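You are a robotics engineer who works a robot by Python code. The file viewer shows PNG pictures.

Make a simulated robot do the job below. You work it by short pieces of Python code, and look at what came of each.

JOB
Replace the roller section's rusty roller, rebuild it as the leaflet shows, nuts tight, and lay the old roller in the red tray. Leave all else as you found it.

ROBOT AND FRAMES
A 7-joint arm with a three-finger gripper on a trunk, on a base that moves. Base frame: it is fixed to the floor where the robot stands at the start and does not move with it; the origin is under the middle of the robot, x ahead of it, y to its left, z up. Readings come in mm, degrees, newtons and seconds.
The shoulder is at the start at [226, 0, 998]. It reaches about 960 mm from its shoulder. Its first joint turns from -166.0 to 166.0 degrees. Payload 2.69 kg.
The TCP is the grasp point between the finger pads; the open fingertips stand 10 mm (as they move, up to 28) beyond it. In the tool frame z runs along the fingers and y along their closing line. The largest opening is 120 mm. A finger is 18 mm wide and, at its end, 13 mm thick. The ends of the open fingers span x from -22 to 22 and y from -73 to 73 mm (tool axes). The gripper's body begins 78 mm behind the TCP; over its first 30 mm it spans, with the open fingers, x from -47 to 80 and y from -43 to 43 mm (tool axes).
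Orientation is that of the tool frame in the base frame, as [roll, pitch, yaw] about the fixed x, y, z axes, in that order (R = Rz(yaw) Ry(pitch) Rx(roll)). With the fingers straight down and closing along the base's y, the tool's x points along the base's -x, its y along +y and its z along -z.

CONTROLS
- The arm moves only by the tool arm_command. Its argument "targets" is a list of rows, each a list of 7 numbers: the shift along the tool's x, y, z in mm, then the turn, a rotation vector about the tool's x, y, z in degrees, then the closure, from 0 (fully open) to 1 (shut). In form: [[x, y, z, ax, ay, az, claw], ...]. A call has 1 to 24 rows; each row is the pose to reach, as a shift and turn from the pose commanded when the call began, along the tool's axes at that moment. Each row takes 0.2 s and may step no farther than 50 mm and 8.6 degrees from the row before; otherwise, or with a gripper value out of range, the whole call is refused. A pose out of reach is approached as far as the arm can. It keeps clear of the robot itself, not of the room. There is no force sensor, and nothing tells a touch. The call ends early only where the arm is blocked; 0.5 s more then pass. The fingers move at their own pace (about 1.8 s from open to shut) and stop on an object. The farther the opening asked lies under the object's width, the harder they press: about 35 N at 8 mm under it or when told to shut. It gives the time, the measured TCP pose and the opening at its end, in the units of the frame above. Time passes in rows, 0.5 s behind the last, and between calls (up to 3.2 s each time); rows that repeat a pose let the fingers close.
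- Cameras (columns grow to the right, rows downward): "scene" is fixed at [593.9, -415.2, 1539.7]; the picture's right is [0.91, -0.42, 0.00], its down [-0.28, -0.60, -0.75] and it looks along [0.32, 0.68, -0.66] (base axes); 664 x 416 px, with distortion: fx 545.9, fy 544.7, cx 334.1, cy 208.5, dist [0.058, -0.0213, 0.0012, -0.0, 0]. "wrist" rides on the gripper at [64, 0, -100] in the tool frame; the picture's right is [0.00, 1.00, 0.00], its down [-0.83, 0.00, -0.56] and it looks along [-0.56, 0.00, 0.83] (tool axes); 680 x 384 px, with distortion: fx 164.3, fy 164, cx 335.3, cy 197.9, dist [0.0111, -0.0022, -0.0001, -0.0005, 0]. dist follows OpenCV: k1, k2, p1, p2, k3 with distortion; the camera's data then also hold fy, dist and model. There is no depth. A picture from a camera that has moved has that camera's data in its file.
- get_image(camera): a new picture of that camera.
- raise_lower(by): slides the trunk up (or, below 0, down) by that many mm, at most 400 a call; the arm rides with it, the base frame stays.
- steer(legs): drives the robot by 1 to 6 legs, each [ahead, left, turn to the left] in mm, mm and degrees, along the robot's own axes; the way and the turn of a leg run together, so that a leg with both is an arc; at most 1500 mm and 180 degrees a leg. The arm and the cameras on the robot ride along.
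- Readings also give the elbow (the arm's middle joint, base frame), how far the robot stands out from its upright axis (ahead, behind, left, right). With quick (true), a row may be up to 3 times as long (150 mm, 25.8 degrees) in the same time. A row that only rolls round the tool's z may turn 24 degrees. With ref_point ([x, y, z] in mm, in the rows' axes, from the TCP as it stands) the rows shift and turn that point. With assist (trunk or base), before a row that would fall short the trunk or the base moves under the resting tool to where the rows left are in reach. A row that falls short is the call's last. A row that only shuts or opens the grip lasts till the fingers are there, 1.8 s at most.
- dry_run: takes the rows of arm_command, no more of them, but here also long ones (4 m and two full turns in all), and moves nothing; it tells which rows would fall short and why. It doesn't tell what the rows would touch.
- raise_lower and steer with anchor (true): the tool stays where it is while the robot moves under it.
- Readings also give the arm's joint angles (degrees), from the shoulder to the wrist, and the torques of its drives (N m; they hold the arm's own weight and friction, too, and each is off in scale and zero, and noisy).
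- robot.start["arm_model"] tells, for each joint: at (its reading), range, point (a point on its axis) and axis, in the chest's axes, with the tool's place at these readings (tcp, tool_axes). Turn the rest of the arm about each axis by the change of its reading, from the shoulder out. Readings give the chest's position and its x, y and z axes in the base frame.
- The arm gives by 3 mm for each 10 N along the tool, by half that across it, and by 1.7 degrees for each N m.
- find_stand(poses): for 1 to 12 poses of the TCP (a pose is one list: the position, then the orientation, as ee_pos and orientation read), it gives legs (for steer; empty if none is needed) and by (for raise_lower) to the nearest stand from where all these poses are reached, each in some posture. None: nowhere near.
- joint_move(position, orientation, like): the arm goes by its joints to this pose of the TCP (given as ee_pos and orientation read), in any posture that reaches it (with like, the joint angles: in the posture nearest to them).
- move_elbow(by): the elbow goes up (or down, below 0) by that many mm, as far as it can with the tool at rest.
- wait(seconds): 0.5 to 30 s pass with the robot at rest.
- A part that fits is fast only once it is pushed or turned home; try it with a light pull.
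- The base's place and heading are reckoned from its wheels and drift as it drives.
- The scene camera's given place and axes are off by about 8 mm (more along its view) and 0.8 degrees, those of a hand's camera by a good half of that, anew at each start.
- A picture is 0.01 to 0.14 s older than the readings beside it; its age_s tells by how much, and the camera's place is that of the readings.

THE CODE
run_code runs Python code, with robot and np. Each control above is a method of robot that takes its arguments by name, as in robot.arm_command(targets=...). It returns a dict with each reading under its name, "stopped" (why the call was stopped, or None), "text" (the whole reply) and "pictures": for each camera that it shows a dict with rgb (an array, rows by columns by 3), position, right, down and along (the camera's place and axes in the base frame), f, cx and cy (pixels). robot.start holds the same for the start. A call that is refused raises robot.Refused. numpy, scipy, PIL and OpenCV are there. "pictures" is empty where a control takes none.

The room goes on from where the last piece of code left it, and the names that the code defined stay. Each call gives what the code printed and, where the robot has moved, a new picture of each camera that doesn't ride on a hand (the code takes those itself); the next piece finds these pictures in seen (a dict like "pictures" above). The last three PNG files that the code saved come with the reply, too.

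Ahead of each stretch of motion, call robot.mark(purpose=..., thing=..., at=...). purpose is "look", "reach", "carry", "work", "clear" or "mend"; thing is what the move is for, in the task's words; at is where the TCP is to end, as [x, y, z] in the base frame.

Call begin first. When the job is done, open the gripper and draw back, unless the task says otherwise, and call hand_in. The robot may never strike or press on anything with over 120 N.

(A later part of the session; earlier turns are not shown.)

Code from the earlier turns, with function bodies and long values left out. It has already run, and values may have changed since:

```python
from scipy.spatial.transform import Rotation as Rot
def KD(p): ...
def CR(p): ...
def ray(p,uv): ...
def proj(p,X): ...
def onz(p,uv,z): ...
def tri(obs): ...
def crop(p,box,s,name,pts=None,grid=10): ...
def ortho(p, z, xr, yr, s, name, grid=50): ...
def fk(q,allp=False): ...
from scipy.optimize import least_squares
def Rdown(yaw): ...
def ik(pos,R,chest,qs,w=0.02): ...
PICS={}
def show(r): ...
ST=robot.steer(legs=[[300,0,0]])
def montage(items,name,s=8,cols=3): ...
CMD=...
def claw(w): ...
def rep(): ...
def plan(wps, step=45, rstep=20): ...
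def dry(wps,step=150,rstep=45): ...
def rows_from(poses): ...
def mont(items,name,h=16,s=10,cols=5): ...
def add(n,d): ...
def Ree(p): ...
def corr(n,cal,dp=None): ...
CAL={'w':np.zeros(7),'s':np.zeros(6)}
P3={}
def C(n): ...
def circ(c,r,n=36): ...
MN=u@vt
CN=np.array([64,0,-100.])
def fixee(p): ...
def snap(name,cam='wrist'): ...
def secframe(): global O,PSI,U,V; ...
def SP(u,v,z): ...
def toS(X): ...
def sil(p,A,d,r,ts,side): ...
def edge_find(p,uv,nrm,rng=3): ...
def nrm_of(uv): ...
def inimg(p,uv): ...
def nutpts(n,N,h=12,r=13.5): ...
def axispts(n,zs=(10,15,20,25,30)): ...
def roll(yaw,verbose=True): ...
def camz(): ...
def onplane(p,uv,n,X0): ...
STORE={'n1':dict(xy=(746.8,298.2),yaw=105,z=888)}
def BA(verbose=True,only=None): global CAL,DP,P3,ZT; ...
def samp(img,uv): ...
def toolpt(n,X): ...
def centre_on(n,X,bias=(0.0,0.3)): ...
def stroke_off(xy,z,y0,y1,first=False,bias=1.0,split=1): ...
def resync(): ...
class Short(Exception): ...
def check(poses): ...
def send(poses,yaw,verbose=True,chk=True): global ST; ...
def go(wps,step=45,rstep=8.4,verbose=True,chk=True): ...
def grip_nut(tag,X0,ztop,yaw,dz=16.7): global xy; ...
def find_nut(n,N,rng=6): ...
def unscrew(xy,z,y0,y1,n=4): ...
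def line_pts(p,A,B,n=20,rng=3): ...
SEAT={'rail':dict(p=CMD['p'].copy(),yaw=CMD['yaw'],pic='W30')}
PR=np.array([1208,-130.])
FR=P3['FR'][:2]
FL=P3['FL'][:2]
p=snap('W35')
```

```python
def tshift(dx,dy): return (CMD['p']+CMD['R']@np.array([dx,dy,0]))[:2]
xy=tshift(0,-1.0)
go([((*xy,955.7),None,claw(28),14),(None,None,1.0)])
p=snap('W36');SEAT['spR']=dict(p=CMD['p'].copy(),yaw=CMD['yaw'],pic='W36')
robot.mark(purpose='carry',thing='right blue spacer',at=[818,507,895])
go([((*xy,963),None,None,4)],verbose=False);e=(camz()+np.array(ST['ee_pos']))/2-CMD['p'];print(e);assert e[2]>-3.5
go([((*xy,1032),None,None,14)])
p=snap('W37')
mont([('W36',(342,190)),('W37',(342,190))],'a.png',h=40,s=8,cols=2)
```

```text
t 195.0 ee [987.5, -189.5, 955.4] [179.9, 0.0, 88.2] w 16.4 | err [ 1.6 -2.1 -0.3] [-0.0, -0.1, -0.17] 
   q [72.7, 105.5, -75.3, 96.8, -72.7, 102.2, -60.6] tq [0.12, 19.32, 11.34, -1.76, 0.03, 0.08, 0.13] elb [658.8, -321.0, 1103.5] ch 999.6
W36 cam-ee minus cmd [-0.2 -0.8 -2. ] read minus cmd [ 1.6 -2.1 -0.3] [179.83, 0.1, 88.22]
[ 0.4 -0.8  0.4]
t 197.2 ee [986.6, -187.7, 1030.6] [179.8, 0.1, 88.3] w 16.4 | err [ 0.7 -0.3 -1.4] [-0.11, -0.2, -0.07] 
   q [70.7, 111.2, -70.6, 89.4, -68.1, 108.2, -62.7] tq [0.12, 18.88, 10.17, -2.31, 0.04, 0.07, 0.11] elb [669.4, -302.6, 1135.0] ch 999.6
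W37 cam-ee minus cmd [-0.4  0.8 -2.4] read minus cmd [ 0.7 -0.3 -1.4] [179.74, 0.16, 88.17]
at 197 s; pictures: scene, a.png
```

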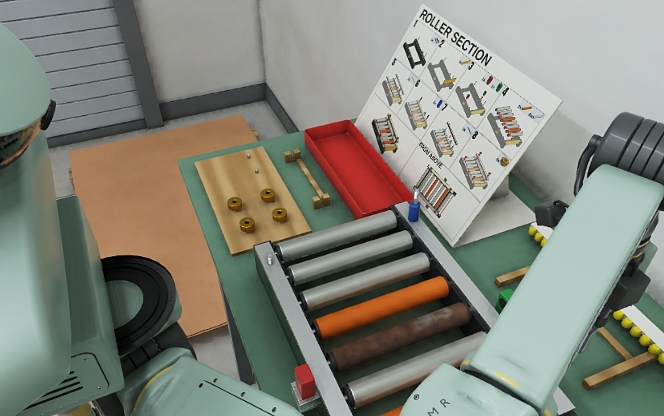

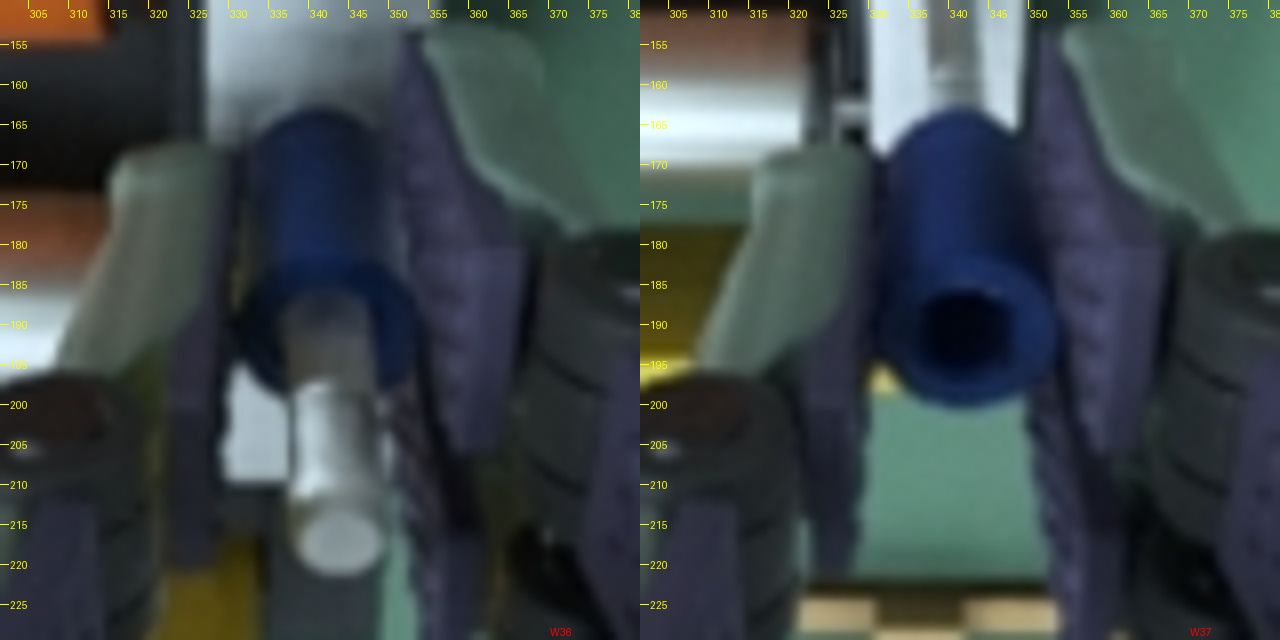

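```python
PB=P3['pinB'][:2];PA=P3['pinA'][:2]
go([((930,-100,1030),None,None),((835,400,985),None,None),((*PB,960),None,None,35),((*PB,942),None,None,18)])
p=snap('W38');crop(p,(0,0,680,384),2,'a.png',grid=50)
crop(p,(290,120,400,260),8,'b.png',pts=np.r_[axispts('W38',(8,41,79)),proj(C('W38'),np.r_[circ([*PB,863],4,12),circ([*PA,863],4,12)])])
```

```text
t 201.7 ee [817.7, 508.5, 941.0] [179.9, 0.1, 88.3] w 16.4 | err [-0.2  1.4 -1. ] [-0.1, -0.1, -0.07] 
   q [-20.8, 111.2, -89.5, 75.8, -69.6, 95.6, 9.1] tq [0.67, 21.99, 10.64, -2.34, 0.01, 0.03, 0.04] elb [827.2, 146.7, 1129.7] ch 999.1
W38 cam-ee minus cmd [-1.5  1.1 -2.3] read minus cmd [-0.2  1.4 -1. ] [179.86, 0.0, 88.16]
at 202 s; pictures: scene, a.png, b.png
```

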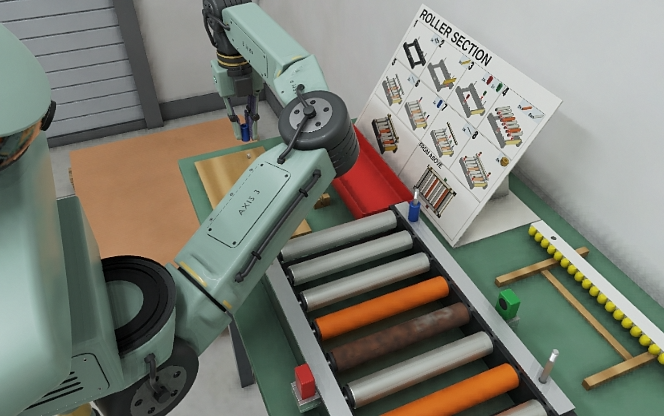

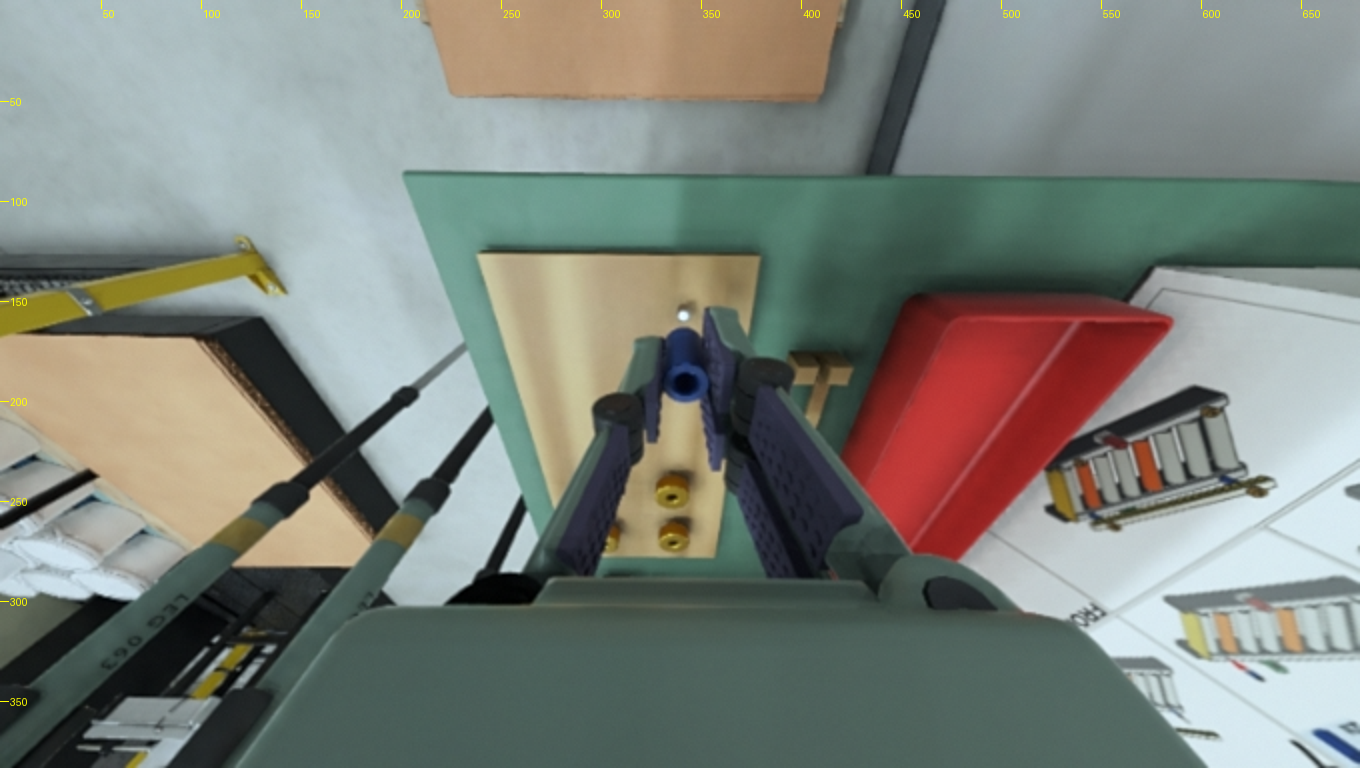

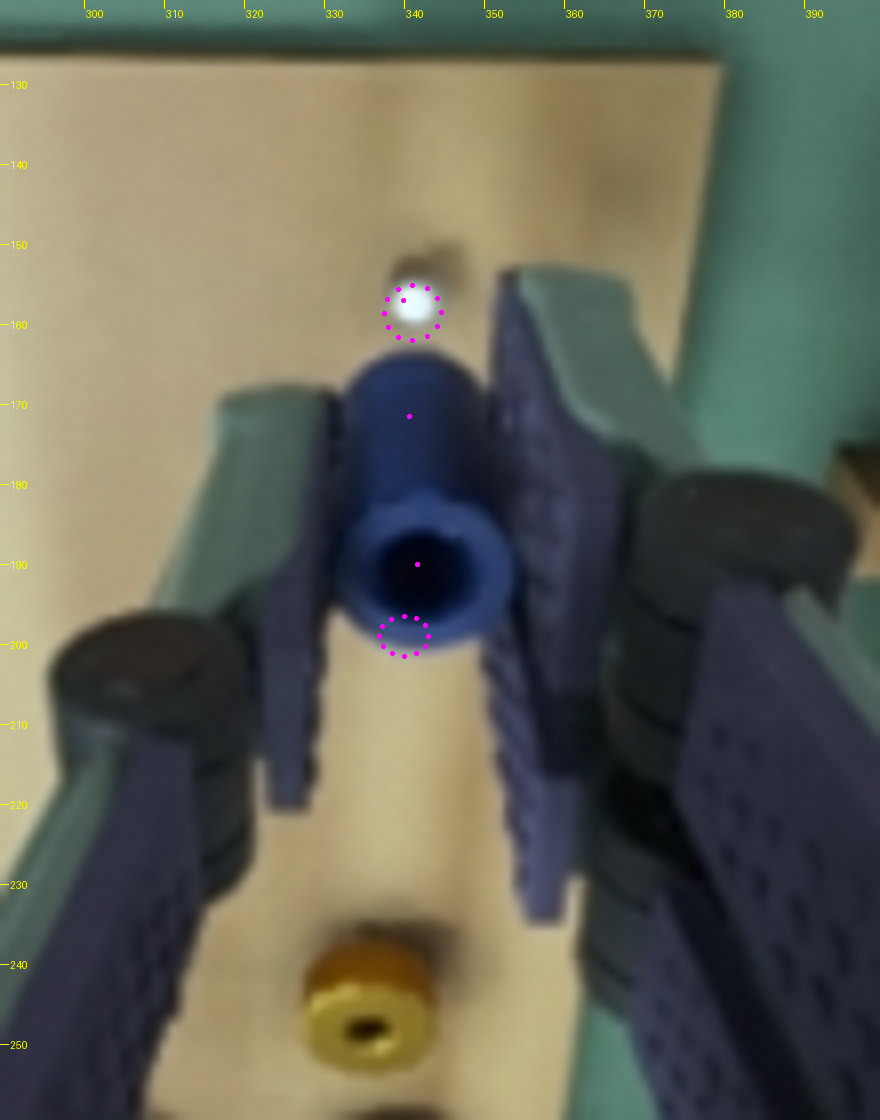

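```python
def TC():
    p=dict(PICS['W5']);p['position']=CN.copy();p['right'],p['down'],p['along']=MN.T;PICS['Wtool']=p;return corr('Wtool',CAL)
TCAM=TC()
def tp(uv,z): return onz(TCAM,uv,z)
pin=tp((341.2,157.4),77.3);top=tp((342.4,191.3),7.5);bot=tp((341.2,163.2),40.5)-[8.6,0,0]
print(pin,top,bot)
d=pin-(bot+top)/2;xy=tshift(d[0],d[1]);print(xy)
go([((*xy,912),None,None,15),((*xy,899),None,None,4)])
p=snap('W39');crop(p,(290,120,400,260),6,'b.png')
```

```text
[ 0.2  1.4 77.3] [-0.8  0.6  7.5] [-0.1  0.2 40.5]
[818.9 507.7]
t 203.5 ee [818.7, 506.6, 898.6] [179.9, 0.2, 88.3] w 16.4 | err [-0.2 -1.1 -0.4] [-0.2, -0.09, -0.07] 
   q [-20.1, 108.3, -91.7, 78.6, -71.9, 92.1, 10.1] tq [0.74, 22.4, 11.0, -1.85, -0.06, -0.05, 0.17] elb [837.7, 147.7, 1113.0] ch 999.1
W39 cam-ee minus cmd [-0.5  0.4 -1.1] read minus cmd [-0.2 -1.1 -0.4] [179.83, 0.18, 88.3]
at 203 s; pictures: scene, b.png
```

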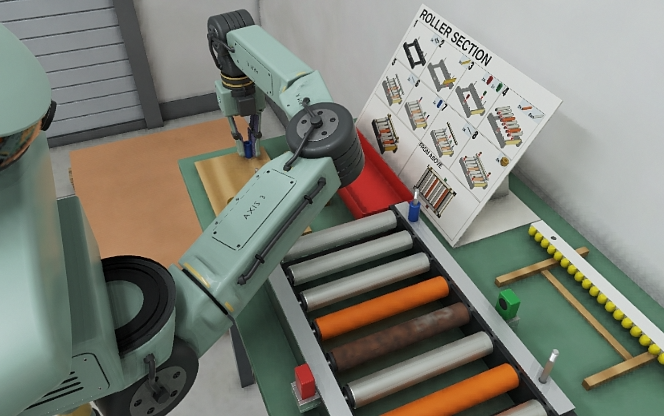

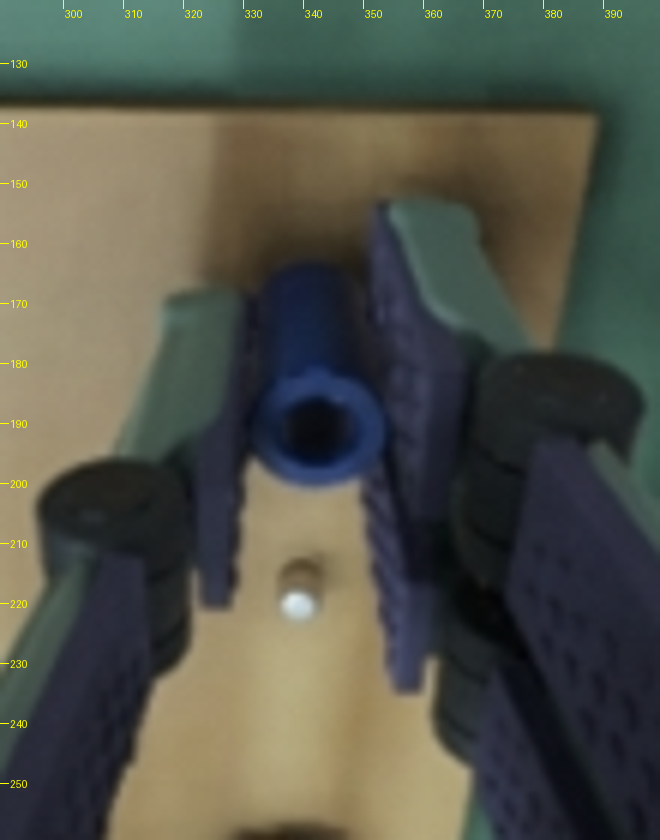

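```python
go([((*xy,893.5),None,None,3)]);print(camz())
STORE['spR']=dict(xy=xy.copy(),yaw=CMD['yaw'],z=894.7)
robot.mark(purpose='clear',thing='right blue spacer',at=[*xy,935])
go([((*xy,894.5),None,None),(None,None,claw(34)),((*xy,935),None,None,20)],verbose=False)
robot.mark(purpose='reach',thing='left blue spacer',at=[*FL,956])
go([((880,380,990),None,None),((975,180,1025),None,None),((*FL,1018),None,None,30),((*FL,990),None,None,20)])
p=snap('W40')
crop(p,(290,130,400,240),8,'b.png',pts=axispts('W40',(11,42,75)))
```

```text
t 204.2 ee [818.3, 506.9, 894.9] [179.9, 0.1, 88.3] w 16.4 | err [-0.6 -0.8  1.4] [-0.1, -0.1, -0.07] 
   q [-20.0, 108.0, -91.9, 78.9, -72.1, 91.7, 10.2] tq [0.25, 21.29, 10.18, -1.75, 0.02, 0.05, 0.07] elb [840.4, 146.5, 1111.5] ch 999.2
[818.5 508.1 895.5]
t 209.0 ee [997.6, 142.4, 989.5] [179.9, 0.1, 88.4] w 33.5 | err [ 1.3 -0.  -0.5] [-0.1, -0.1, 0.03] 
   q [33.5, 109.2, -73.8, 94.5, -69.0, 103.8, -22.3] tq [0.34, 18.89, 10.85, -2.27, 0.0, 0.06, 0.13] elb [826.8, -162.7, 1127.3] ch 999.1
W40 cam-ee minus cmd [ 0.3  1.4 -1.7] read minus cmd [ 1.3 -0.  -0.5] [179.86, 0.02, 88.36]
at 209 s; pictures: scene, b.png
```

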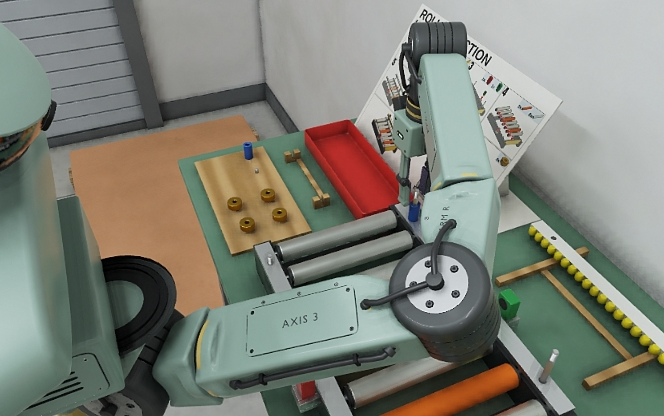

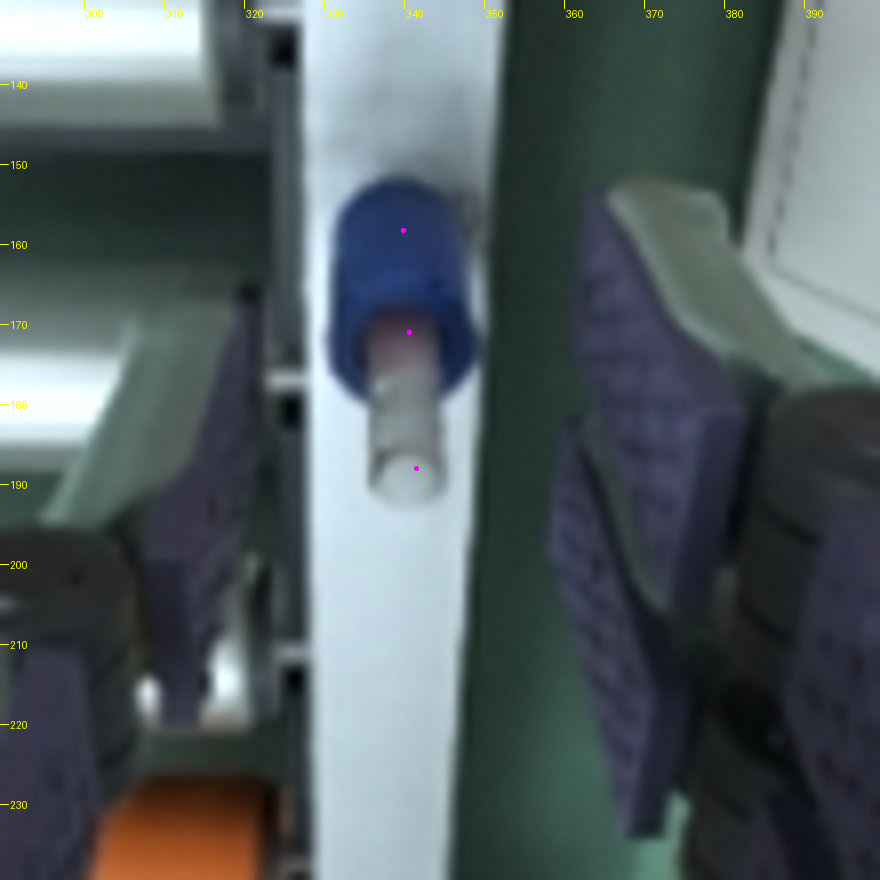

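```python
t=tp((340.5,189.5),10.8);print(t)
xy=tshift(t[0]+0.3,t[1]-0.4)
go([((*xy,955.7),None,claw(28),14),(None,None,1.0)])
p=snap('W41');SEAT['spL']=dict(p=CMD['p'].copy(),yaw=CMD['yaw'],pic='W41')
robot.mark(purpose='carry',thing='left blue spacer',at=[*PA,895])
go([((*xy,963),None,None,4)],verbose=False);e=(camz()+np.array(ST['ee_pos']))/2-CMD['p'];print(e);assert e[2]>-3.5
go([((*xy,1032),None,None,14),((950,220,1030),None,None),((835,420,980),None,None),((*PA,960),None,None,35),((*PA,942),None,None,18)])
p=snap('W42')
crop(p,(290,120,400,260),8,'b.png',pts=axispts('W42',(8,41,78)))
```

```text
[-1.2 -0.8 10.8]
t 210.9 ee [995.9, 140.3, 955.5] [179.9, 0.3, 88.3] w 17.3 | err [ 0.9 -1.3 -0.2] [-0.3, -0.09, -0.07] 
   q [34.3, 106.3, -75.4, 97.8, -71.7, 101.8, -21.2] tq [0.15, 18.86, 11.16, -2.02, 0.04, 0.06, 0.08] elb [828.9, -169.7, 1106.7] ch 998.0
W41 cam-ee minus cmd [ 1.  -0.2 -1.3] read minus cmd [ 0.9 -1.3 -0.2] [179.87, 0.25, 88.32]
[-0.  -0.7 -1.5]
t 215.5 ee [816.5, 452.2, 941.1] [-179.9, -0.2, 88.2] w 17.3 | err [ 0.1 -0.  -0.9] [0.2, 0.09, -0.17] 
   q [-10.6, 112.9, -86.8, 88.4, -67.1, 93.4, 11.8] tq [0.02, 19.78, 10.68, -3.01, -0.06, 0.0, 0.02] elb [845.4, 92.5, 1141.2] ch 998.0
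W42 cam-ee minus cmd [-1.1 -0.3 -1.1] read minus cmd [ 0.1 -0.  -0.9] [-179.95, -0.15, 88.17]
at 215 s; pictures: scene, b.png
```

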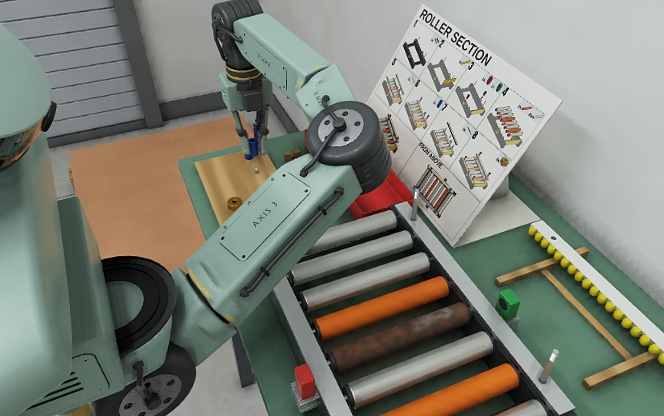

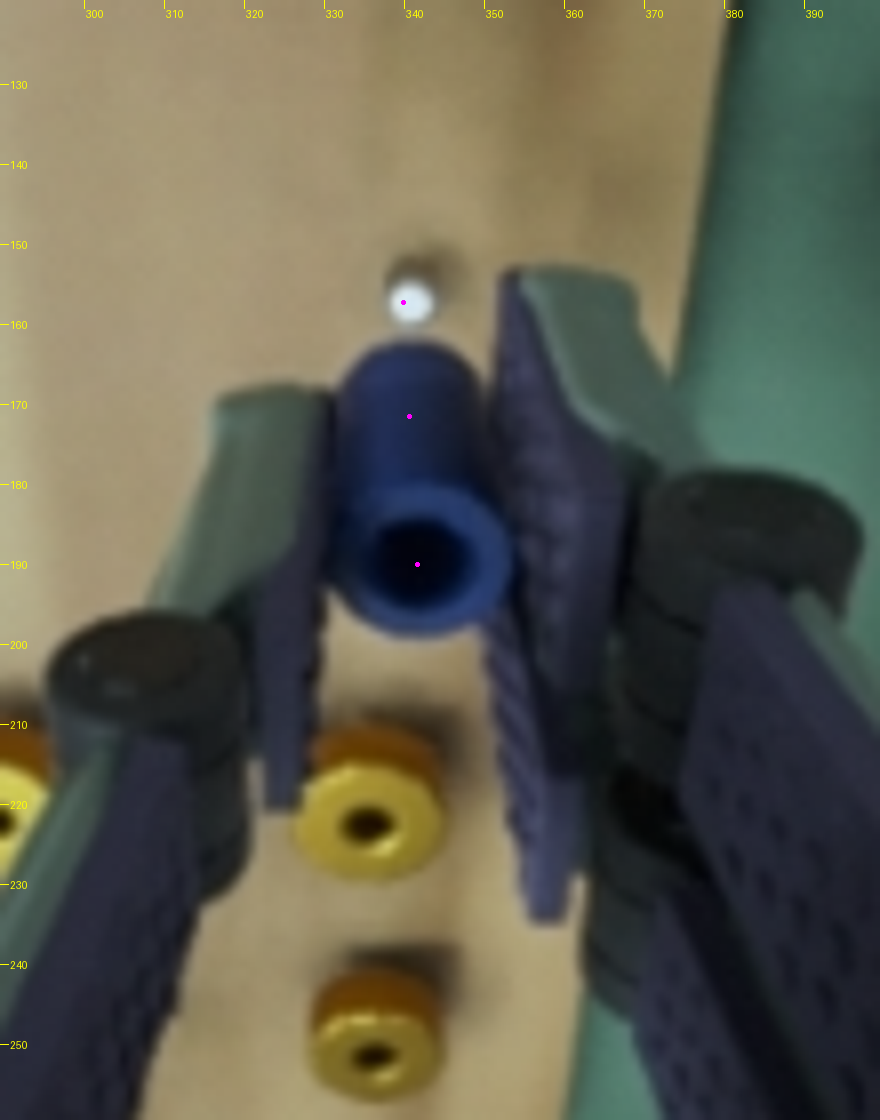

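```python
pin=tp((340.9,157.2),78);top=tp((342,189.5),7.7);bot=tp((341,162.1),40.7)-[8.6,0,0]
print(pin,top,bot)
d=pin-(bot+top)/2;xy=tshift(d[0],d[1]);print(xy)
def zerr(): return ((camz()+np.array(ST['ee_pos']))/2-CMD['p'])[2]
go([((*xy,912),None,None,15),((*xy,899),None,None,4)]);e=zerr();print(e);assert e<2
go([((*xy,893.5),None,None,3)]);print(camz())
p=snap('W43');crop(p,(290,120,400,260),6,'b.png')
```

```text
[ 0.2  1.1 78. ] [0.7 0.2 7.7] [ 0.8  0.  40.7]
[817.3 451.6]
t 217.2 ee [817.9, 451.0, 899.0] [-179.8, 0.2, 88.3] w 17.3 | err [ 0.6 -0.6  0. ] [-0.19, 0.21, -0.08] 
   q [-10.4, 110.0, -89.6, 90.8, -69.8, 90.2, 12.7] tq [-0.32, 20.05, 11.26, -3.1, -0.35, -0.27, 0.06] elb [858.0, 90.2, 1122.1] ch 998.0
-1.0033698082647788
t 217.8 ee [818.1, 451.3, 896.2] [-180.0, 0.0, 88.3] w 17.3 | err [ 0.8 -0.3  2.7] [0.0, 0.0, -0.07] 
   q [-10.3, 109.8, -89.8, 91.2, -70.1, 89.8, 12.9] tq [0.29, 19.17, 10.04, -2.37, -0.24, -0.31, 0.12] elb [852.1, 93.1, 1118.0] ch 998.0
[816.6 451.6 894.6]
W43 cam-ee minus cmd [-0.7 -0.   1.1] read minus cmd [ 0.8 -0.3  2.7] [179.97, 0.01, 88.17]
at 218 s; pictures: scene, b.png
```

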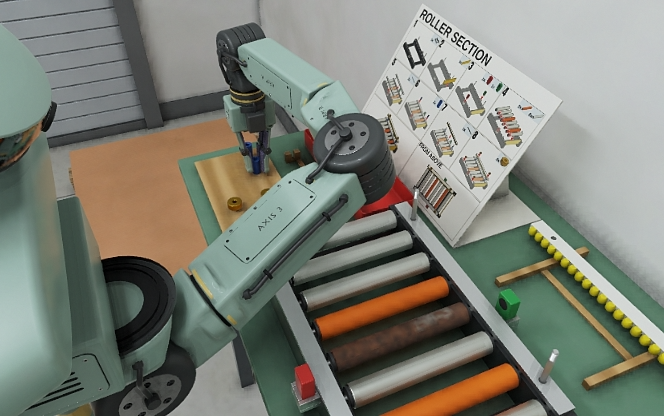

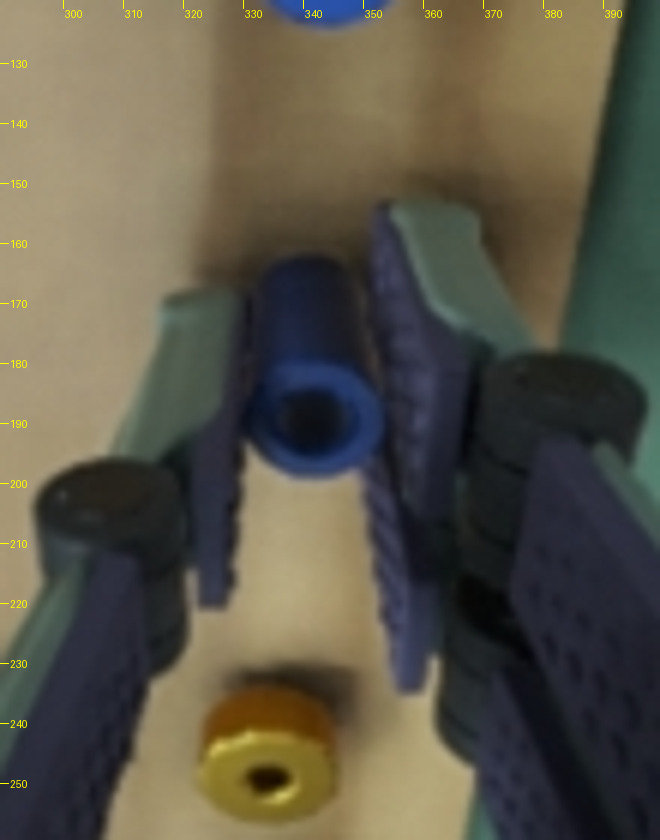

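```python
STORE['spL']=dict(xy=xy.copy(),yaw=CMD['yaw'],z=895)
def wire(p,segs,n=12): return np.concatenate([proj(p,np.linspace(SP(*a),SP(*b),n)) for a,b in segs])
mont([('W32',(125,295)),('W32',(30,220)),('W35',(335,200)),('W25',(300,105)),('W35',(140,195)),('W19',(195,165))],'a.png',h=28,s=9,cols=3)
```

```text
at 218 s; pictures: a.png
```

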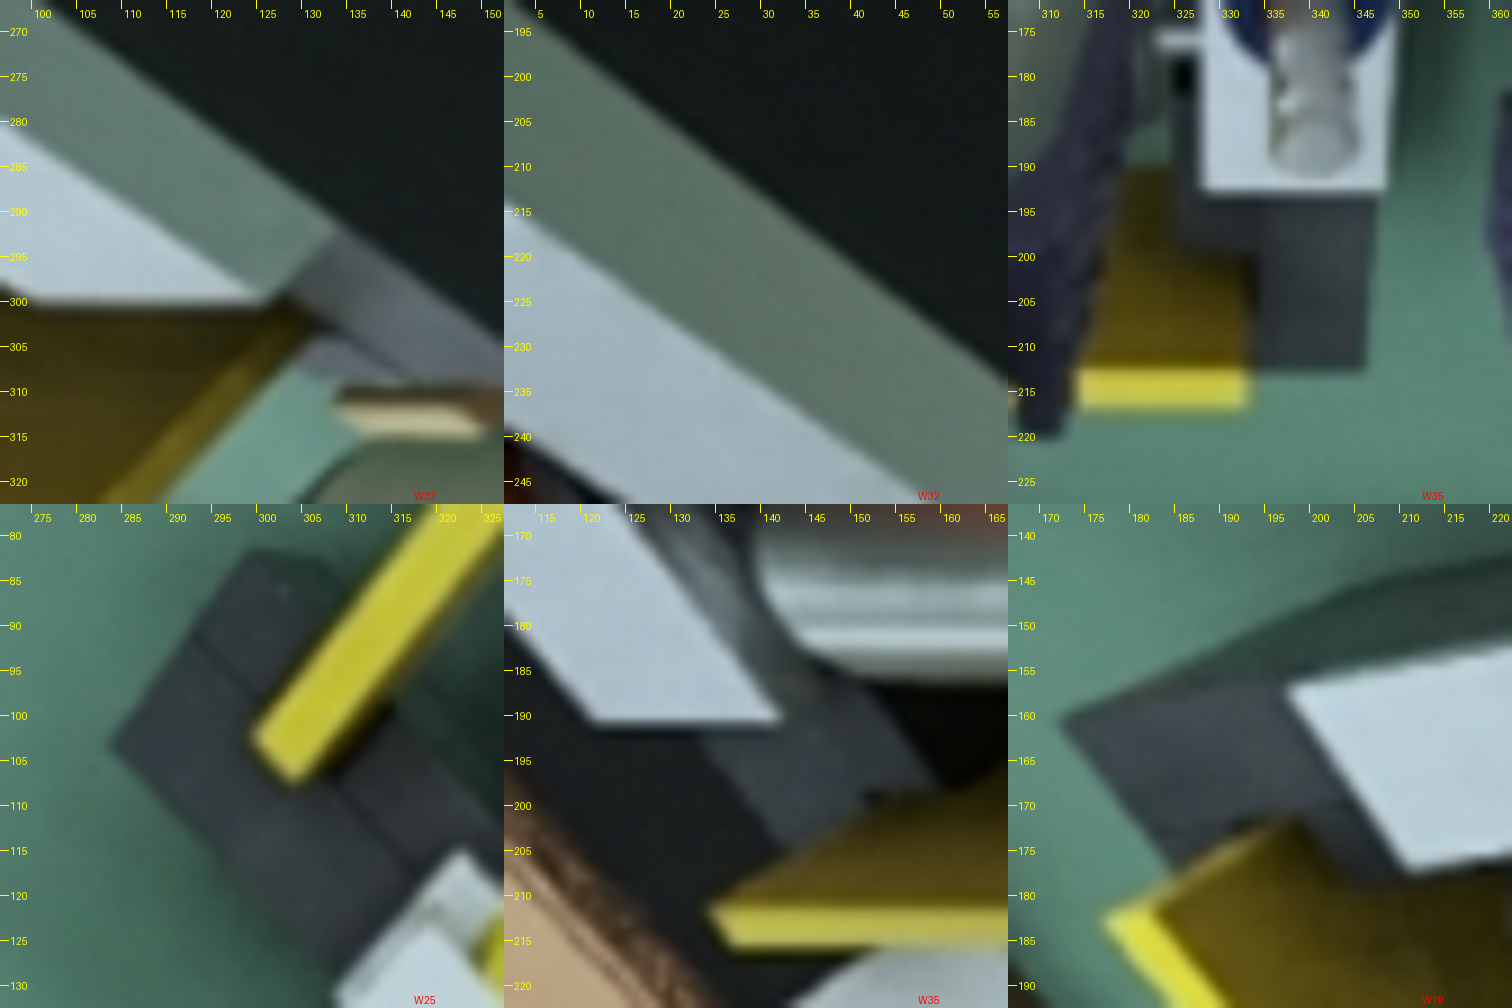

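```python
p=C('W32')
a=toS(onz(p,(125.5,300),914.4));print(a)
for uv in((125.5,300),(133.5,292),(30,215.5),(30,231.5)): print(toS(onplane(p,uv,U,SP(a[0],0,0))))
print('railend',toS(tri([(C('W35'),(346.3,212.8)),(C('W25'),(283.5,103.3))])[0]))
print([toS(onz(C('W35'),uv,905)) for uv in((324.6,195),(347.5,195))],[toS(onz(C('W35'),uv,914.4)) for uv in((328,192.6),(348.4,192.6))])
robot.mark(purpose='clear',thing='left blue spacer',at=[*xy,940])
go([((*xy,895),None,None),(None,None,claw(34)),((*xy,938),None,None,20)],verbose=False)
G=SP(127.5,0,936)
robot.mark(purpose='reach',thing='far keeper bar',at=G.tolist())
go([((860,330,985),None,None),((930,80,990),None,claw(42)),(G+[-8,10,45],90+PSI,None),(G+[0,0,26],None,None,20)])
p=snap('W44');crop(p,(0,0,680,384),2,'a.png',grid=50)
```

```text
[ 136.7 -211.4  914.4]
[ 136.7 -211.4  914.4]
[ 136.7 -211.5  906.8]
[ 136.7 -109.3  906.9]
[ 136.7 -118.2  913. ]
railend [ 138.9 -249.2  907.4]
[array([ 107.6, -220.2,  905. ]), array([ 138.2, -219.9,  905. ])] [array([ 112.7, -210.3,  914.4]), array([ 138.3, -210.1,  914.4])]
t 223.0 ee [992.2, -23.9, 961.2] [-179.7, 0.0, 88.3] w 41.9 | err [ 0.9 -1.5 -0.8] [0.01, 0.3, -0.07] 
   q [56.7, 107.1, -73.8, 102.2, -69.3, 101.7, -38.6] tq [0.27, 18.07, 11.2, -1.95, -0.08, -0.01, 0.17] elb [743.4, -270.3, 1116.0] ch 998.0
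W44 cam-ee minus cmd [ 0.6 -1.4 -2.2] read minus cmd [ 0.9 -1.5 -0.8] [-179.87, 0.13, 88.28]
at 223 s; pictures: scene, a.png
```

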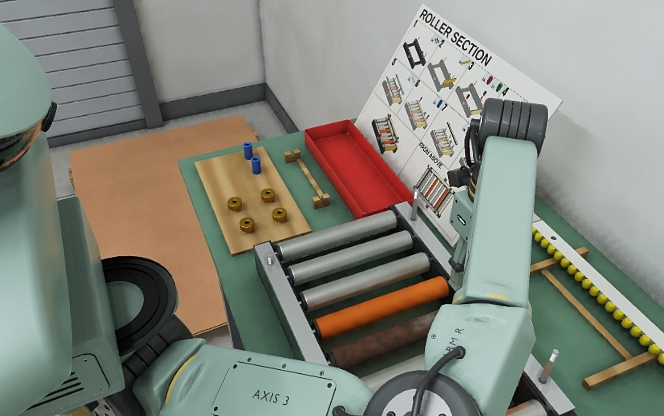

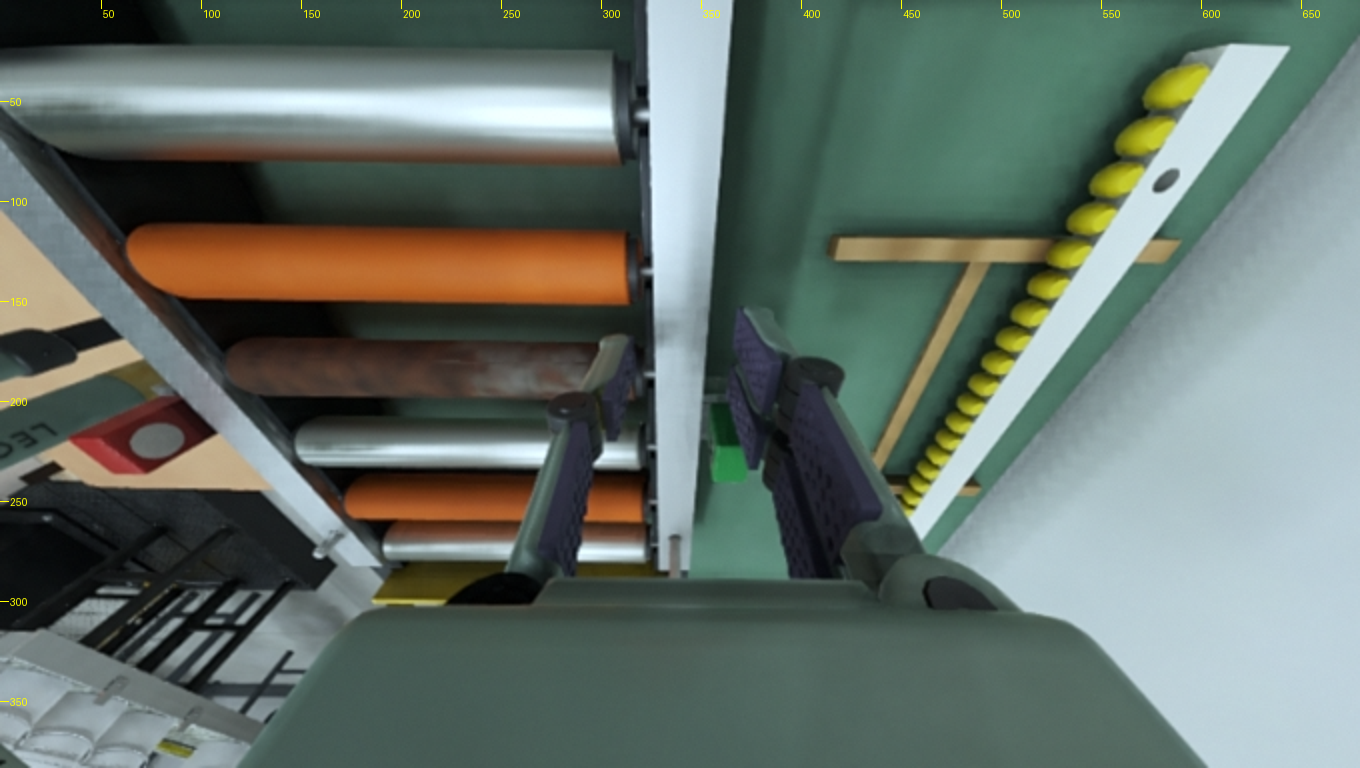

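```python
RS=np.array([U,V,[0,0,1.]]).T;OS=O.copy()
def maskok(uv,w):
    u,v=uv[:,0],uv[:,1];du=abs(u-341)
    fing=(v>146)&(du<w/2*1.35+32+np.clip(v-150,0,None)*.62)&(du>w/2*1.0-3)
    return ~fing&(v<284)&(u>4)&(u<675)&(v>3)
def cam_at(Rt,t):
    c=dict(TCAM);c['position']=t+Rt@TCAM['position'];c['right'],c['down'],c['along']=(Rt@CR(TCAM)).T;return c
def pose_fit(n,lines,rollers=range(8),draw=None,excl=None,rz=900.5):
    p=PICS[n];R0=RS.T@Ree(p);t0=RS.T@(p['ee']-OS);x=np.zeros(6);ex=np.array([1.,0,0])
    def pose(x): return Rot.from_rotvec(np.radians(x[3:])).as_matrix()@R0,t0+x[:3]
    for it in range(4):
        c=cam_at(*pose(x));c['rgb']=p['rgb'];E=[];rng=[3.5,2.5,1.6,1.6][it]
        def addpts(X,A,d,r,sd):
            uv=proj(c,X);ok=uv[:,0]>-5000
            if ok.sum()<3: return
            uv=uv[ok];nr=nrm_of(uv);m=maskok(uv,p['width'])
            if excl is not None: m&=~excl(uv)
            if m.sum()==0:return
            q,g=edge_find(c,uv[m],nr[m],rng)
            for qq,gg,xx in zip(q,g,X[ok][m]):
                if gg>7: E.append((qq,A,d,r,sd,np.linalg.norm(xx-c['position'])))
        for k in rollers:
            A=np.array([0,(3.5-k)*55,rz])
            for sd in(-1,1): addpts(sil(c,A,ex,16,np.linspace(-92,92,14),sd),A,ex,16,sd)
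        for a,b in lines:
            a=np.array(a,float);b=np.array(b,float);d=(b-a)/np.linalg.norm(b-a);addpts(np.linspace(a,b,int(np.linalg.norm(b-a)/9)+3),a,d,0,0)
        Q=np.array([e[0] for e in E]);A=np.array([e[1] for e in E]);D=np.array([e[2] for e in E]);r=np.array([e[3] for e in E]);L=np.array([e[5] for e in E])
        rt=ray(TCAM,Q)
        def res(x):
            R,t=pose(x);o=t+R@TCAM['position'];nn=np.cross(rt@R.T,D);nn/=np.linalg.norm(nn,axis=1)[:,None];s=np.sum((A-o)*nn,1)
            return np.where(r>0,abs(s)-r,s)/L*164
        s=least_squares(lambda x:np.r_[res(x)/.5,x/[1.5,1.5,1.5,.15,.15,.15]],x,loss='cauchy',f_scale=1.5);x=s.x
    R,t=pose(x);e=Rot.from_matrix(R).as_euler('xyz',degrees=True);rr=res(x)
    print(n,'tool in section',np.round(t,2).tolist(),'rpy',np.round([(e[0]%360)-180,e[1],e[2]],2).tolist(),'n',len(E),'med',round(np.median(abs(rr)),2),'dx',np.round(x,2).tolist())
    if draw: crop(p,(0,0,680,300),2,draw,pts=Q[abs(rr)<.8],grid=50)
    return R,t
FB=[((115,-200,914.4),(115,200,914.4)),((140,-200,914.4),(140,200,914.4))]
NB=[((-115,-200,914.4),(-115,200,914.4)),((-140,-200,914.4),(-140,200,914.4))]
R,t=pose_fit('W44',FB+NB,draw='a.png')
pose_fit('W35',FB+NB);pose_fit('W40',FB+NB);pose_fit('W36',FB+NB);pose_fit('W41',FB+NB)
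GR=[((115,-200,961.5),(115,200,961.5)),((140,-200,961.5),(140,200,961.5))]
pose_fit('W29',GR+NB);pose_fit('W30',GR+NB);
print(toS(CMD['p']))
```

```text
W44 tool in section [128.43, -0.82, 961.13] rpy [0.26, 0.05, 89.95] n 224 med 0.09 dx [0.28, 0.56, 1.29, 0.08, 0.13, 0.04]
W35 tool in section [128.14, -164.55, 989.91] rpy [-0.18, 0.2, 89.89] n 141 med 0.11 dx [1.63, 0.85, 1.1, -0.01, -0.05, 0.11]
W40 tool in section [128.42, 165.9, 988.07] rpy [-0.0, 0.07, 90.04] n 206 med 0.1 dx [0.45, -0.45, -0.26, -0.04, 0.14, 0.05]
W36 tool in section [126.97, -165.34, 954.95] rpy [-0.17, 0.15, 89.93] n 112 med 0.12 dx [0.4, 0.61, 1.24, -0.05, 0.0, 0.09]
W41 tool in section [127.45, 164.09, 955.65] rpy [-0.22, 0.11, 89.95] n 139 med 0.08 dx [-0.1, 0.24, 1.27, 0.14, -0.09, 0.01]
W29 tool in section [122.17, 3.45, 1008.28] rpy [0.16, 0.2, 89.95] n 236 med 0.11 dx [-0.0, 1.36, 0.09, -0.02, -0.02, 0.2]
W30 tool in section [123.01, 1.67, 978.74] rpy [0.27, 0.21, 89.89] n 207 med 0.13 dx [1.61, 0.88, 1.17, -0.05, 0.27, 0.18]
[127.5  -0.  962. ]
at 223 s; pictures: a.png
```

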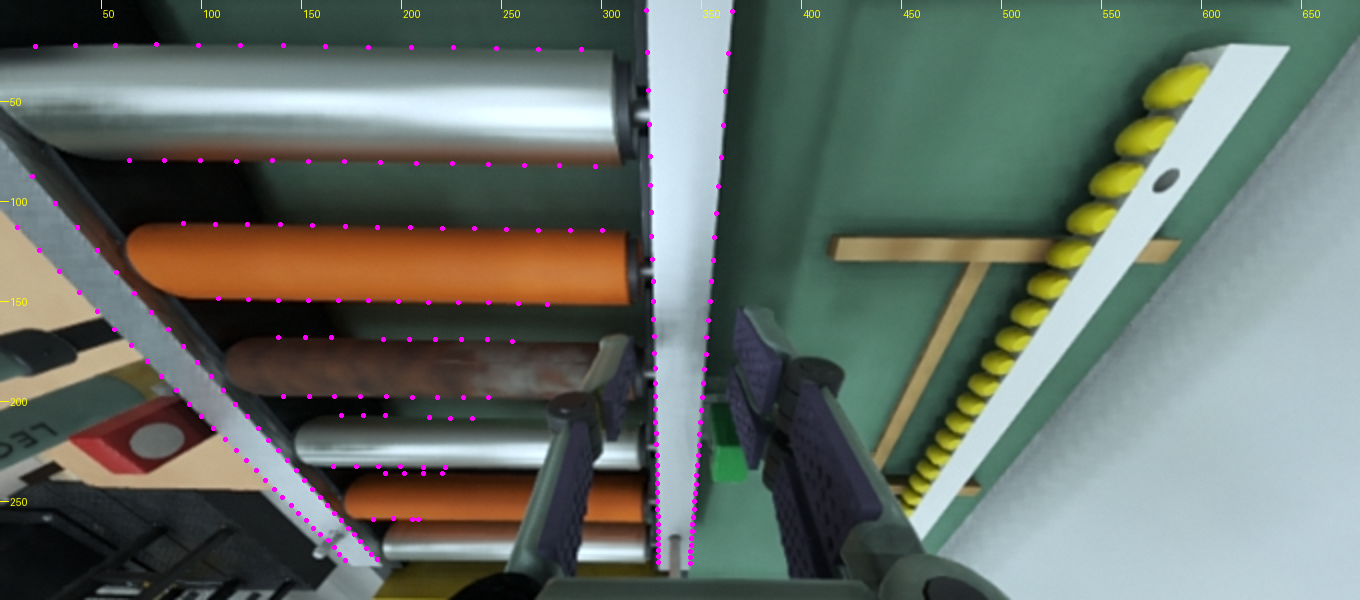

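```python
def corr_to(t,target):
    d=np.array(target,float)-t;return CMD['p']+RS@d
G=corr_to(t,(127.5,0,936.5))
go([(G+[0,0,12],None,claw(34),14),(G,None,None,6)])
p=snap('W45');R,t=pose_fit('W45',FB+NB)
crop(p,(290,120,400,300),6,'a.png')
```

```text
t 224.1 ee [992.5, -22.4, 937.1] [-179.8, 0.0, 88.3] w 33.9 | err [ 2.1 -0.9 -0.3] [0.01, 0.2, -0.07] 
   q [57.0, 105.4, -75.7, 104.3, -71.2, 99.8, -37.8] tq [0.56, 17.62, 10.81, -2.03, 0.03, -0.02, 0.03] elb [744.1, -270.3, 1103.5] ch 998.1
W45 cam-ee minus cmd [ 0.6 -0.7 -0.6] read minus cmd [ 2.1 -0.9 -0.3] [-179.8, 0.16, 88.18]
W45 tool in section [127.59, 1.02, 936.99] rpy [0.21, 0.14, 89.94] n 183 med 0.1 dx [0.42, 0.86, 0.21, 0.01, 0.02, 0.14]
at 224 s; pictures: scene, a.png
```

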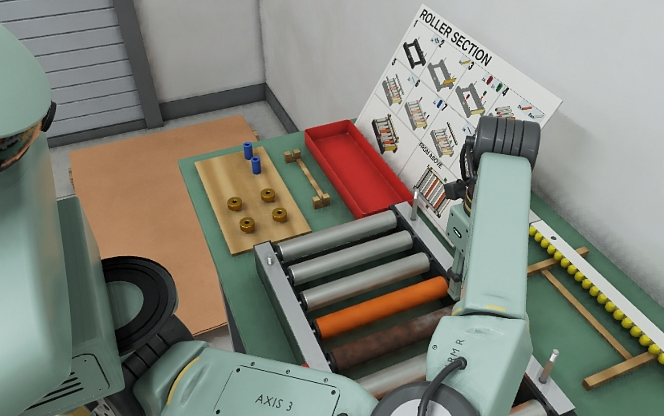

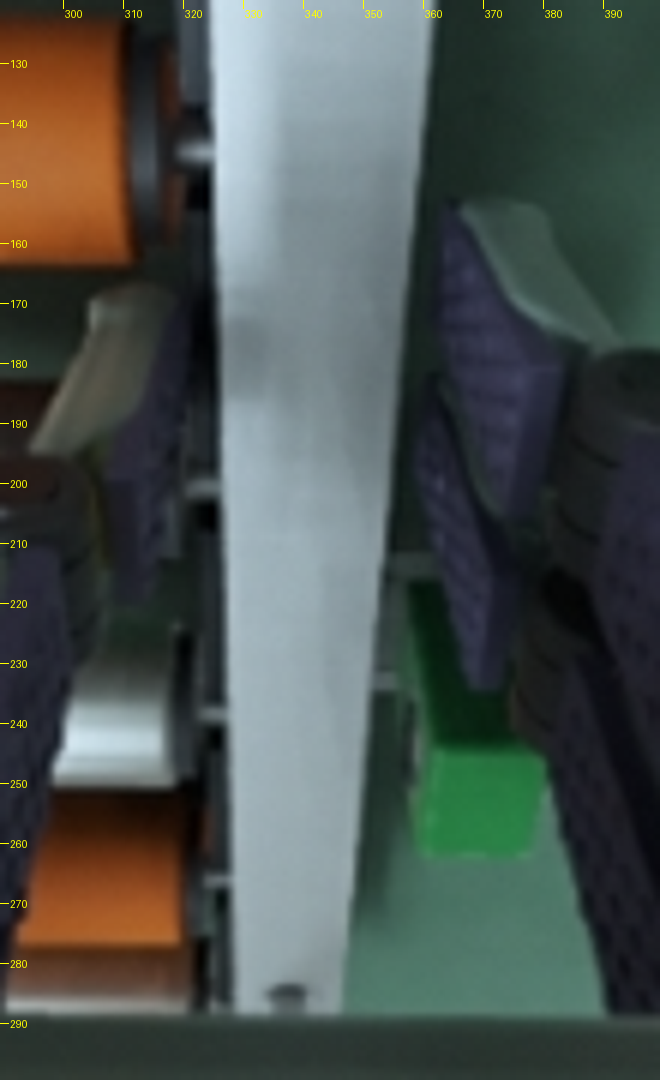

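```python
G=corr_to(t,(127.5,0.3,936.6))
go([(G,None,claw(31)),(None,None,1.0)])
p=snap('W46');R,t=pose_fit('W46',FB+NB);SEAT['fbar']=dict(p=CMD['p'].copy(),yaw=CMD['yaw'],pic='W46',R=R,t=t)
robot.mark(purpose='carry',thing='far keeper bar',at=[1152,-128,891])
go([(G+[0,0,9],None,None,4.5)]);print(zerr())
p=snap('W47')
mont([('W46',(342,220)),('W47',(342,220))],'a.png',h=70,s=5,cols=2)
```

```text
t 225.0 ee [990.1, -23.8, 937.2] [-179.6, 0.0, 88.4] w 25.3 | err [-0.2 -1.5  0.2] [0.01, 0.4, 0.03] 
   q [57.2, 105.4, -75.6, 104.3, -71.0, 99.9, -37.9] tq [0.53, 17.35, 9.98, -2.02, -0.2, 0.29, 0.15] elb [741.5, -272.5, 1099.7] ch 998.0
W46 cam-ee minus cmd [-0.6  0.2 -0.1] read minus cmd [-0.2 -1.5  0.2] [-179.63, -0.04, 88.32]
W46 tool in section [127.71, 0.1, 937.72] rpy [0.4, -0.01, 89.96] n 164 med 0.11 dx [1.88, -0.16, 0.87, -0.03, 0.03, 0.02]
t 226.0 ee [991.9, -23.0, 946.3] [-179.6, 0.1, 88.3] w 25.3 | err [ 1.6 -0.7  0.3] [-0.09, 0.4, -0.08] 
   q [56.9, 106.0, -74.9, 103.7, -70.4, 100.4, -38.0] tq [0.03, 18.4, 11.84, -2.4, 0.08, 0.06, 0.13] elb [741.1, -271.2, 1107.0] ch 998.0
-0.26247538155496386
W47 cam-ee minus cmd [ 0.3  0.5 -0.8] read minus cmd [ 1.6 -0.7  0.3] [-179.78, 0.12, 88.34]
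at 226 s; pictures: scene, a.png
```

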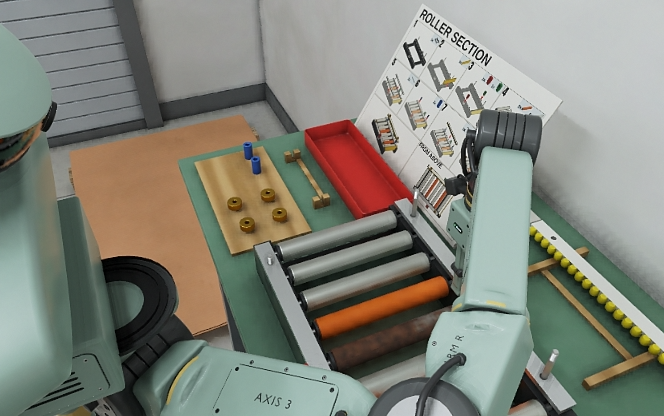

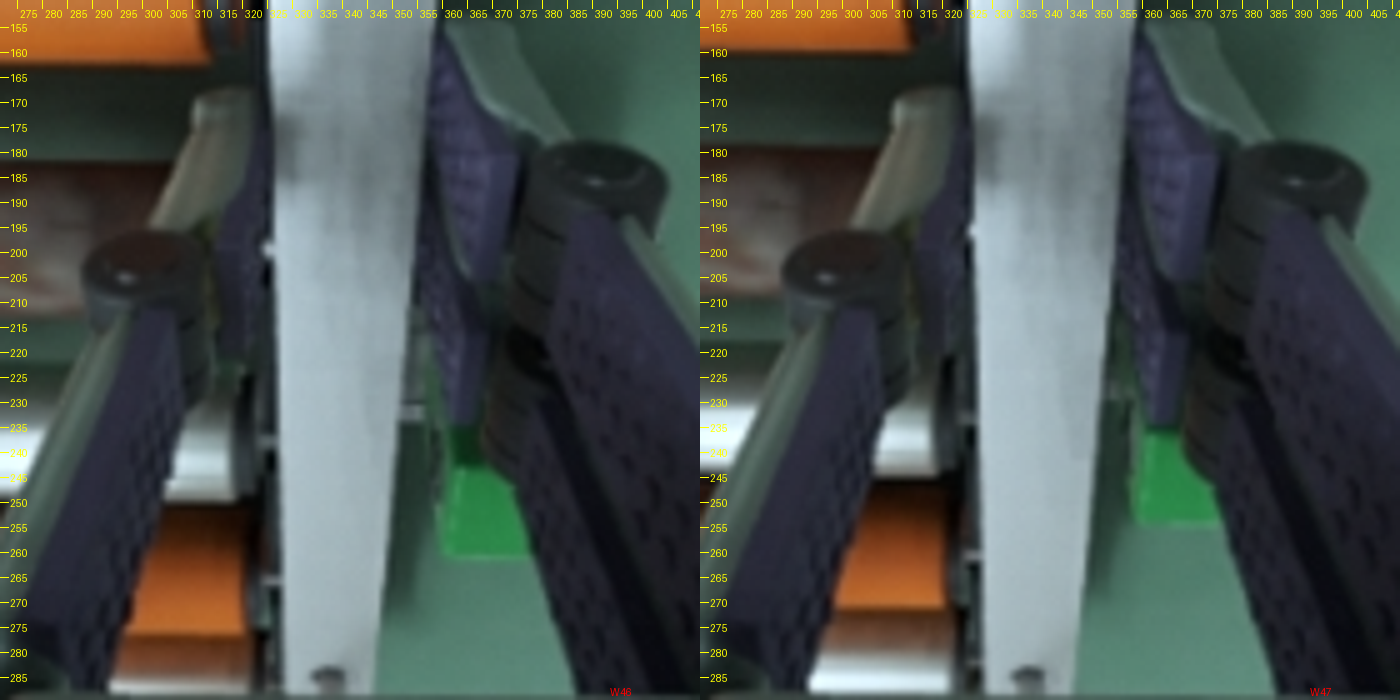

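```python
go([(G+[0,0,88],None,None,9)])
p=snap('W48');crop(p,(0,0,680,384),2,'a.png',grid=50)
mont([('W46',(342,220)),('W48',(342,220))],'b.png',h=70,s=5,cols=2)
```

```text
t 228.2 ee [989.9, -24.1, 1025.9] [-179.6, 0.1, 88.3] w 25.3 | err [-0.4 -1.8  0.9] [-0.09, 0.4, -0.08] 
   q [55.3, 111.9, -69.2, 96.0, -64.8, 107.0, -40.1] tq [0.17, 18.38, 11.08, -2.87, 0.03, 0.11, 0.13] elb [742.4, -254.2, 1143.6] ch 998.0
W48 cam-ee minus cmd [-0.8 -0.2  0.6] read minus cmd [-0.4 -1.8  0.9] [-179.77, 0.21, 88.38]
at 228 s; pictures: scene, a.png, b.png
```

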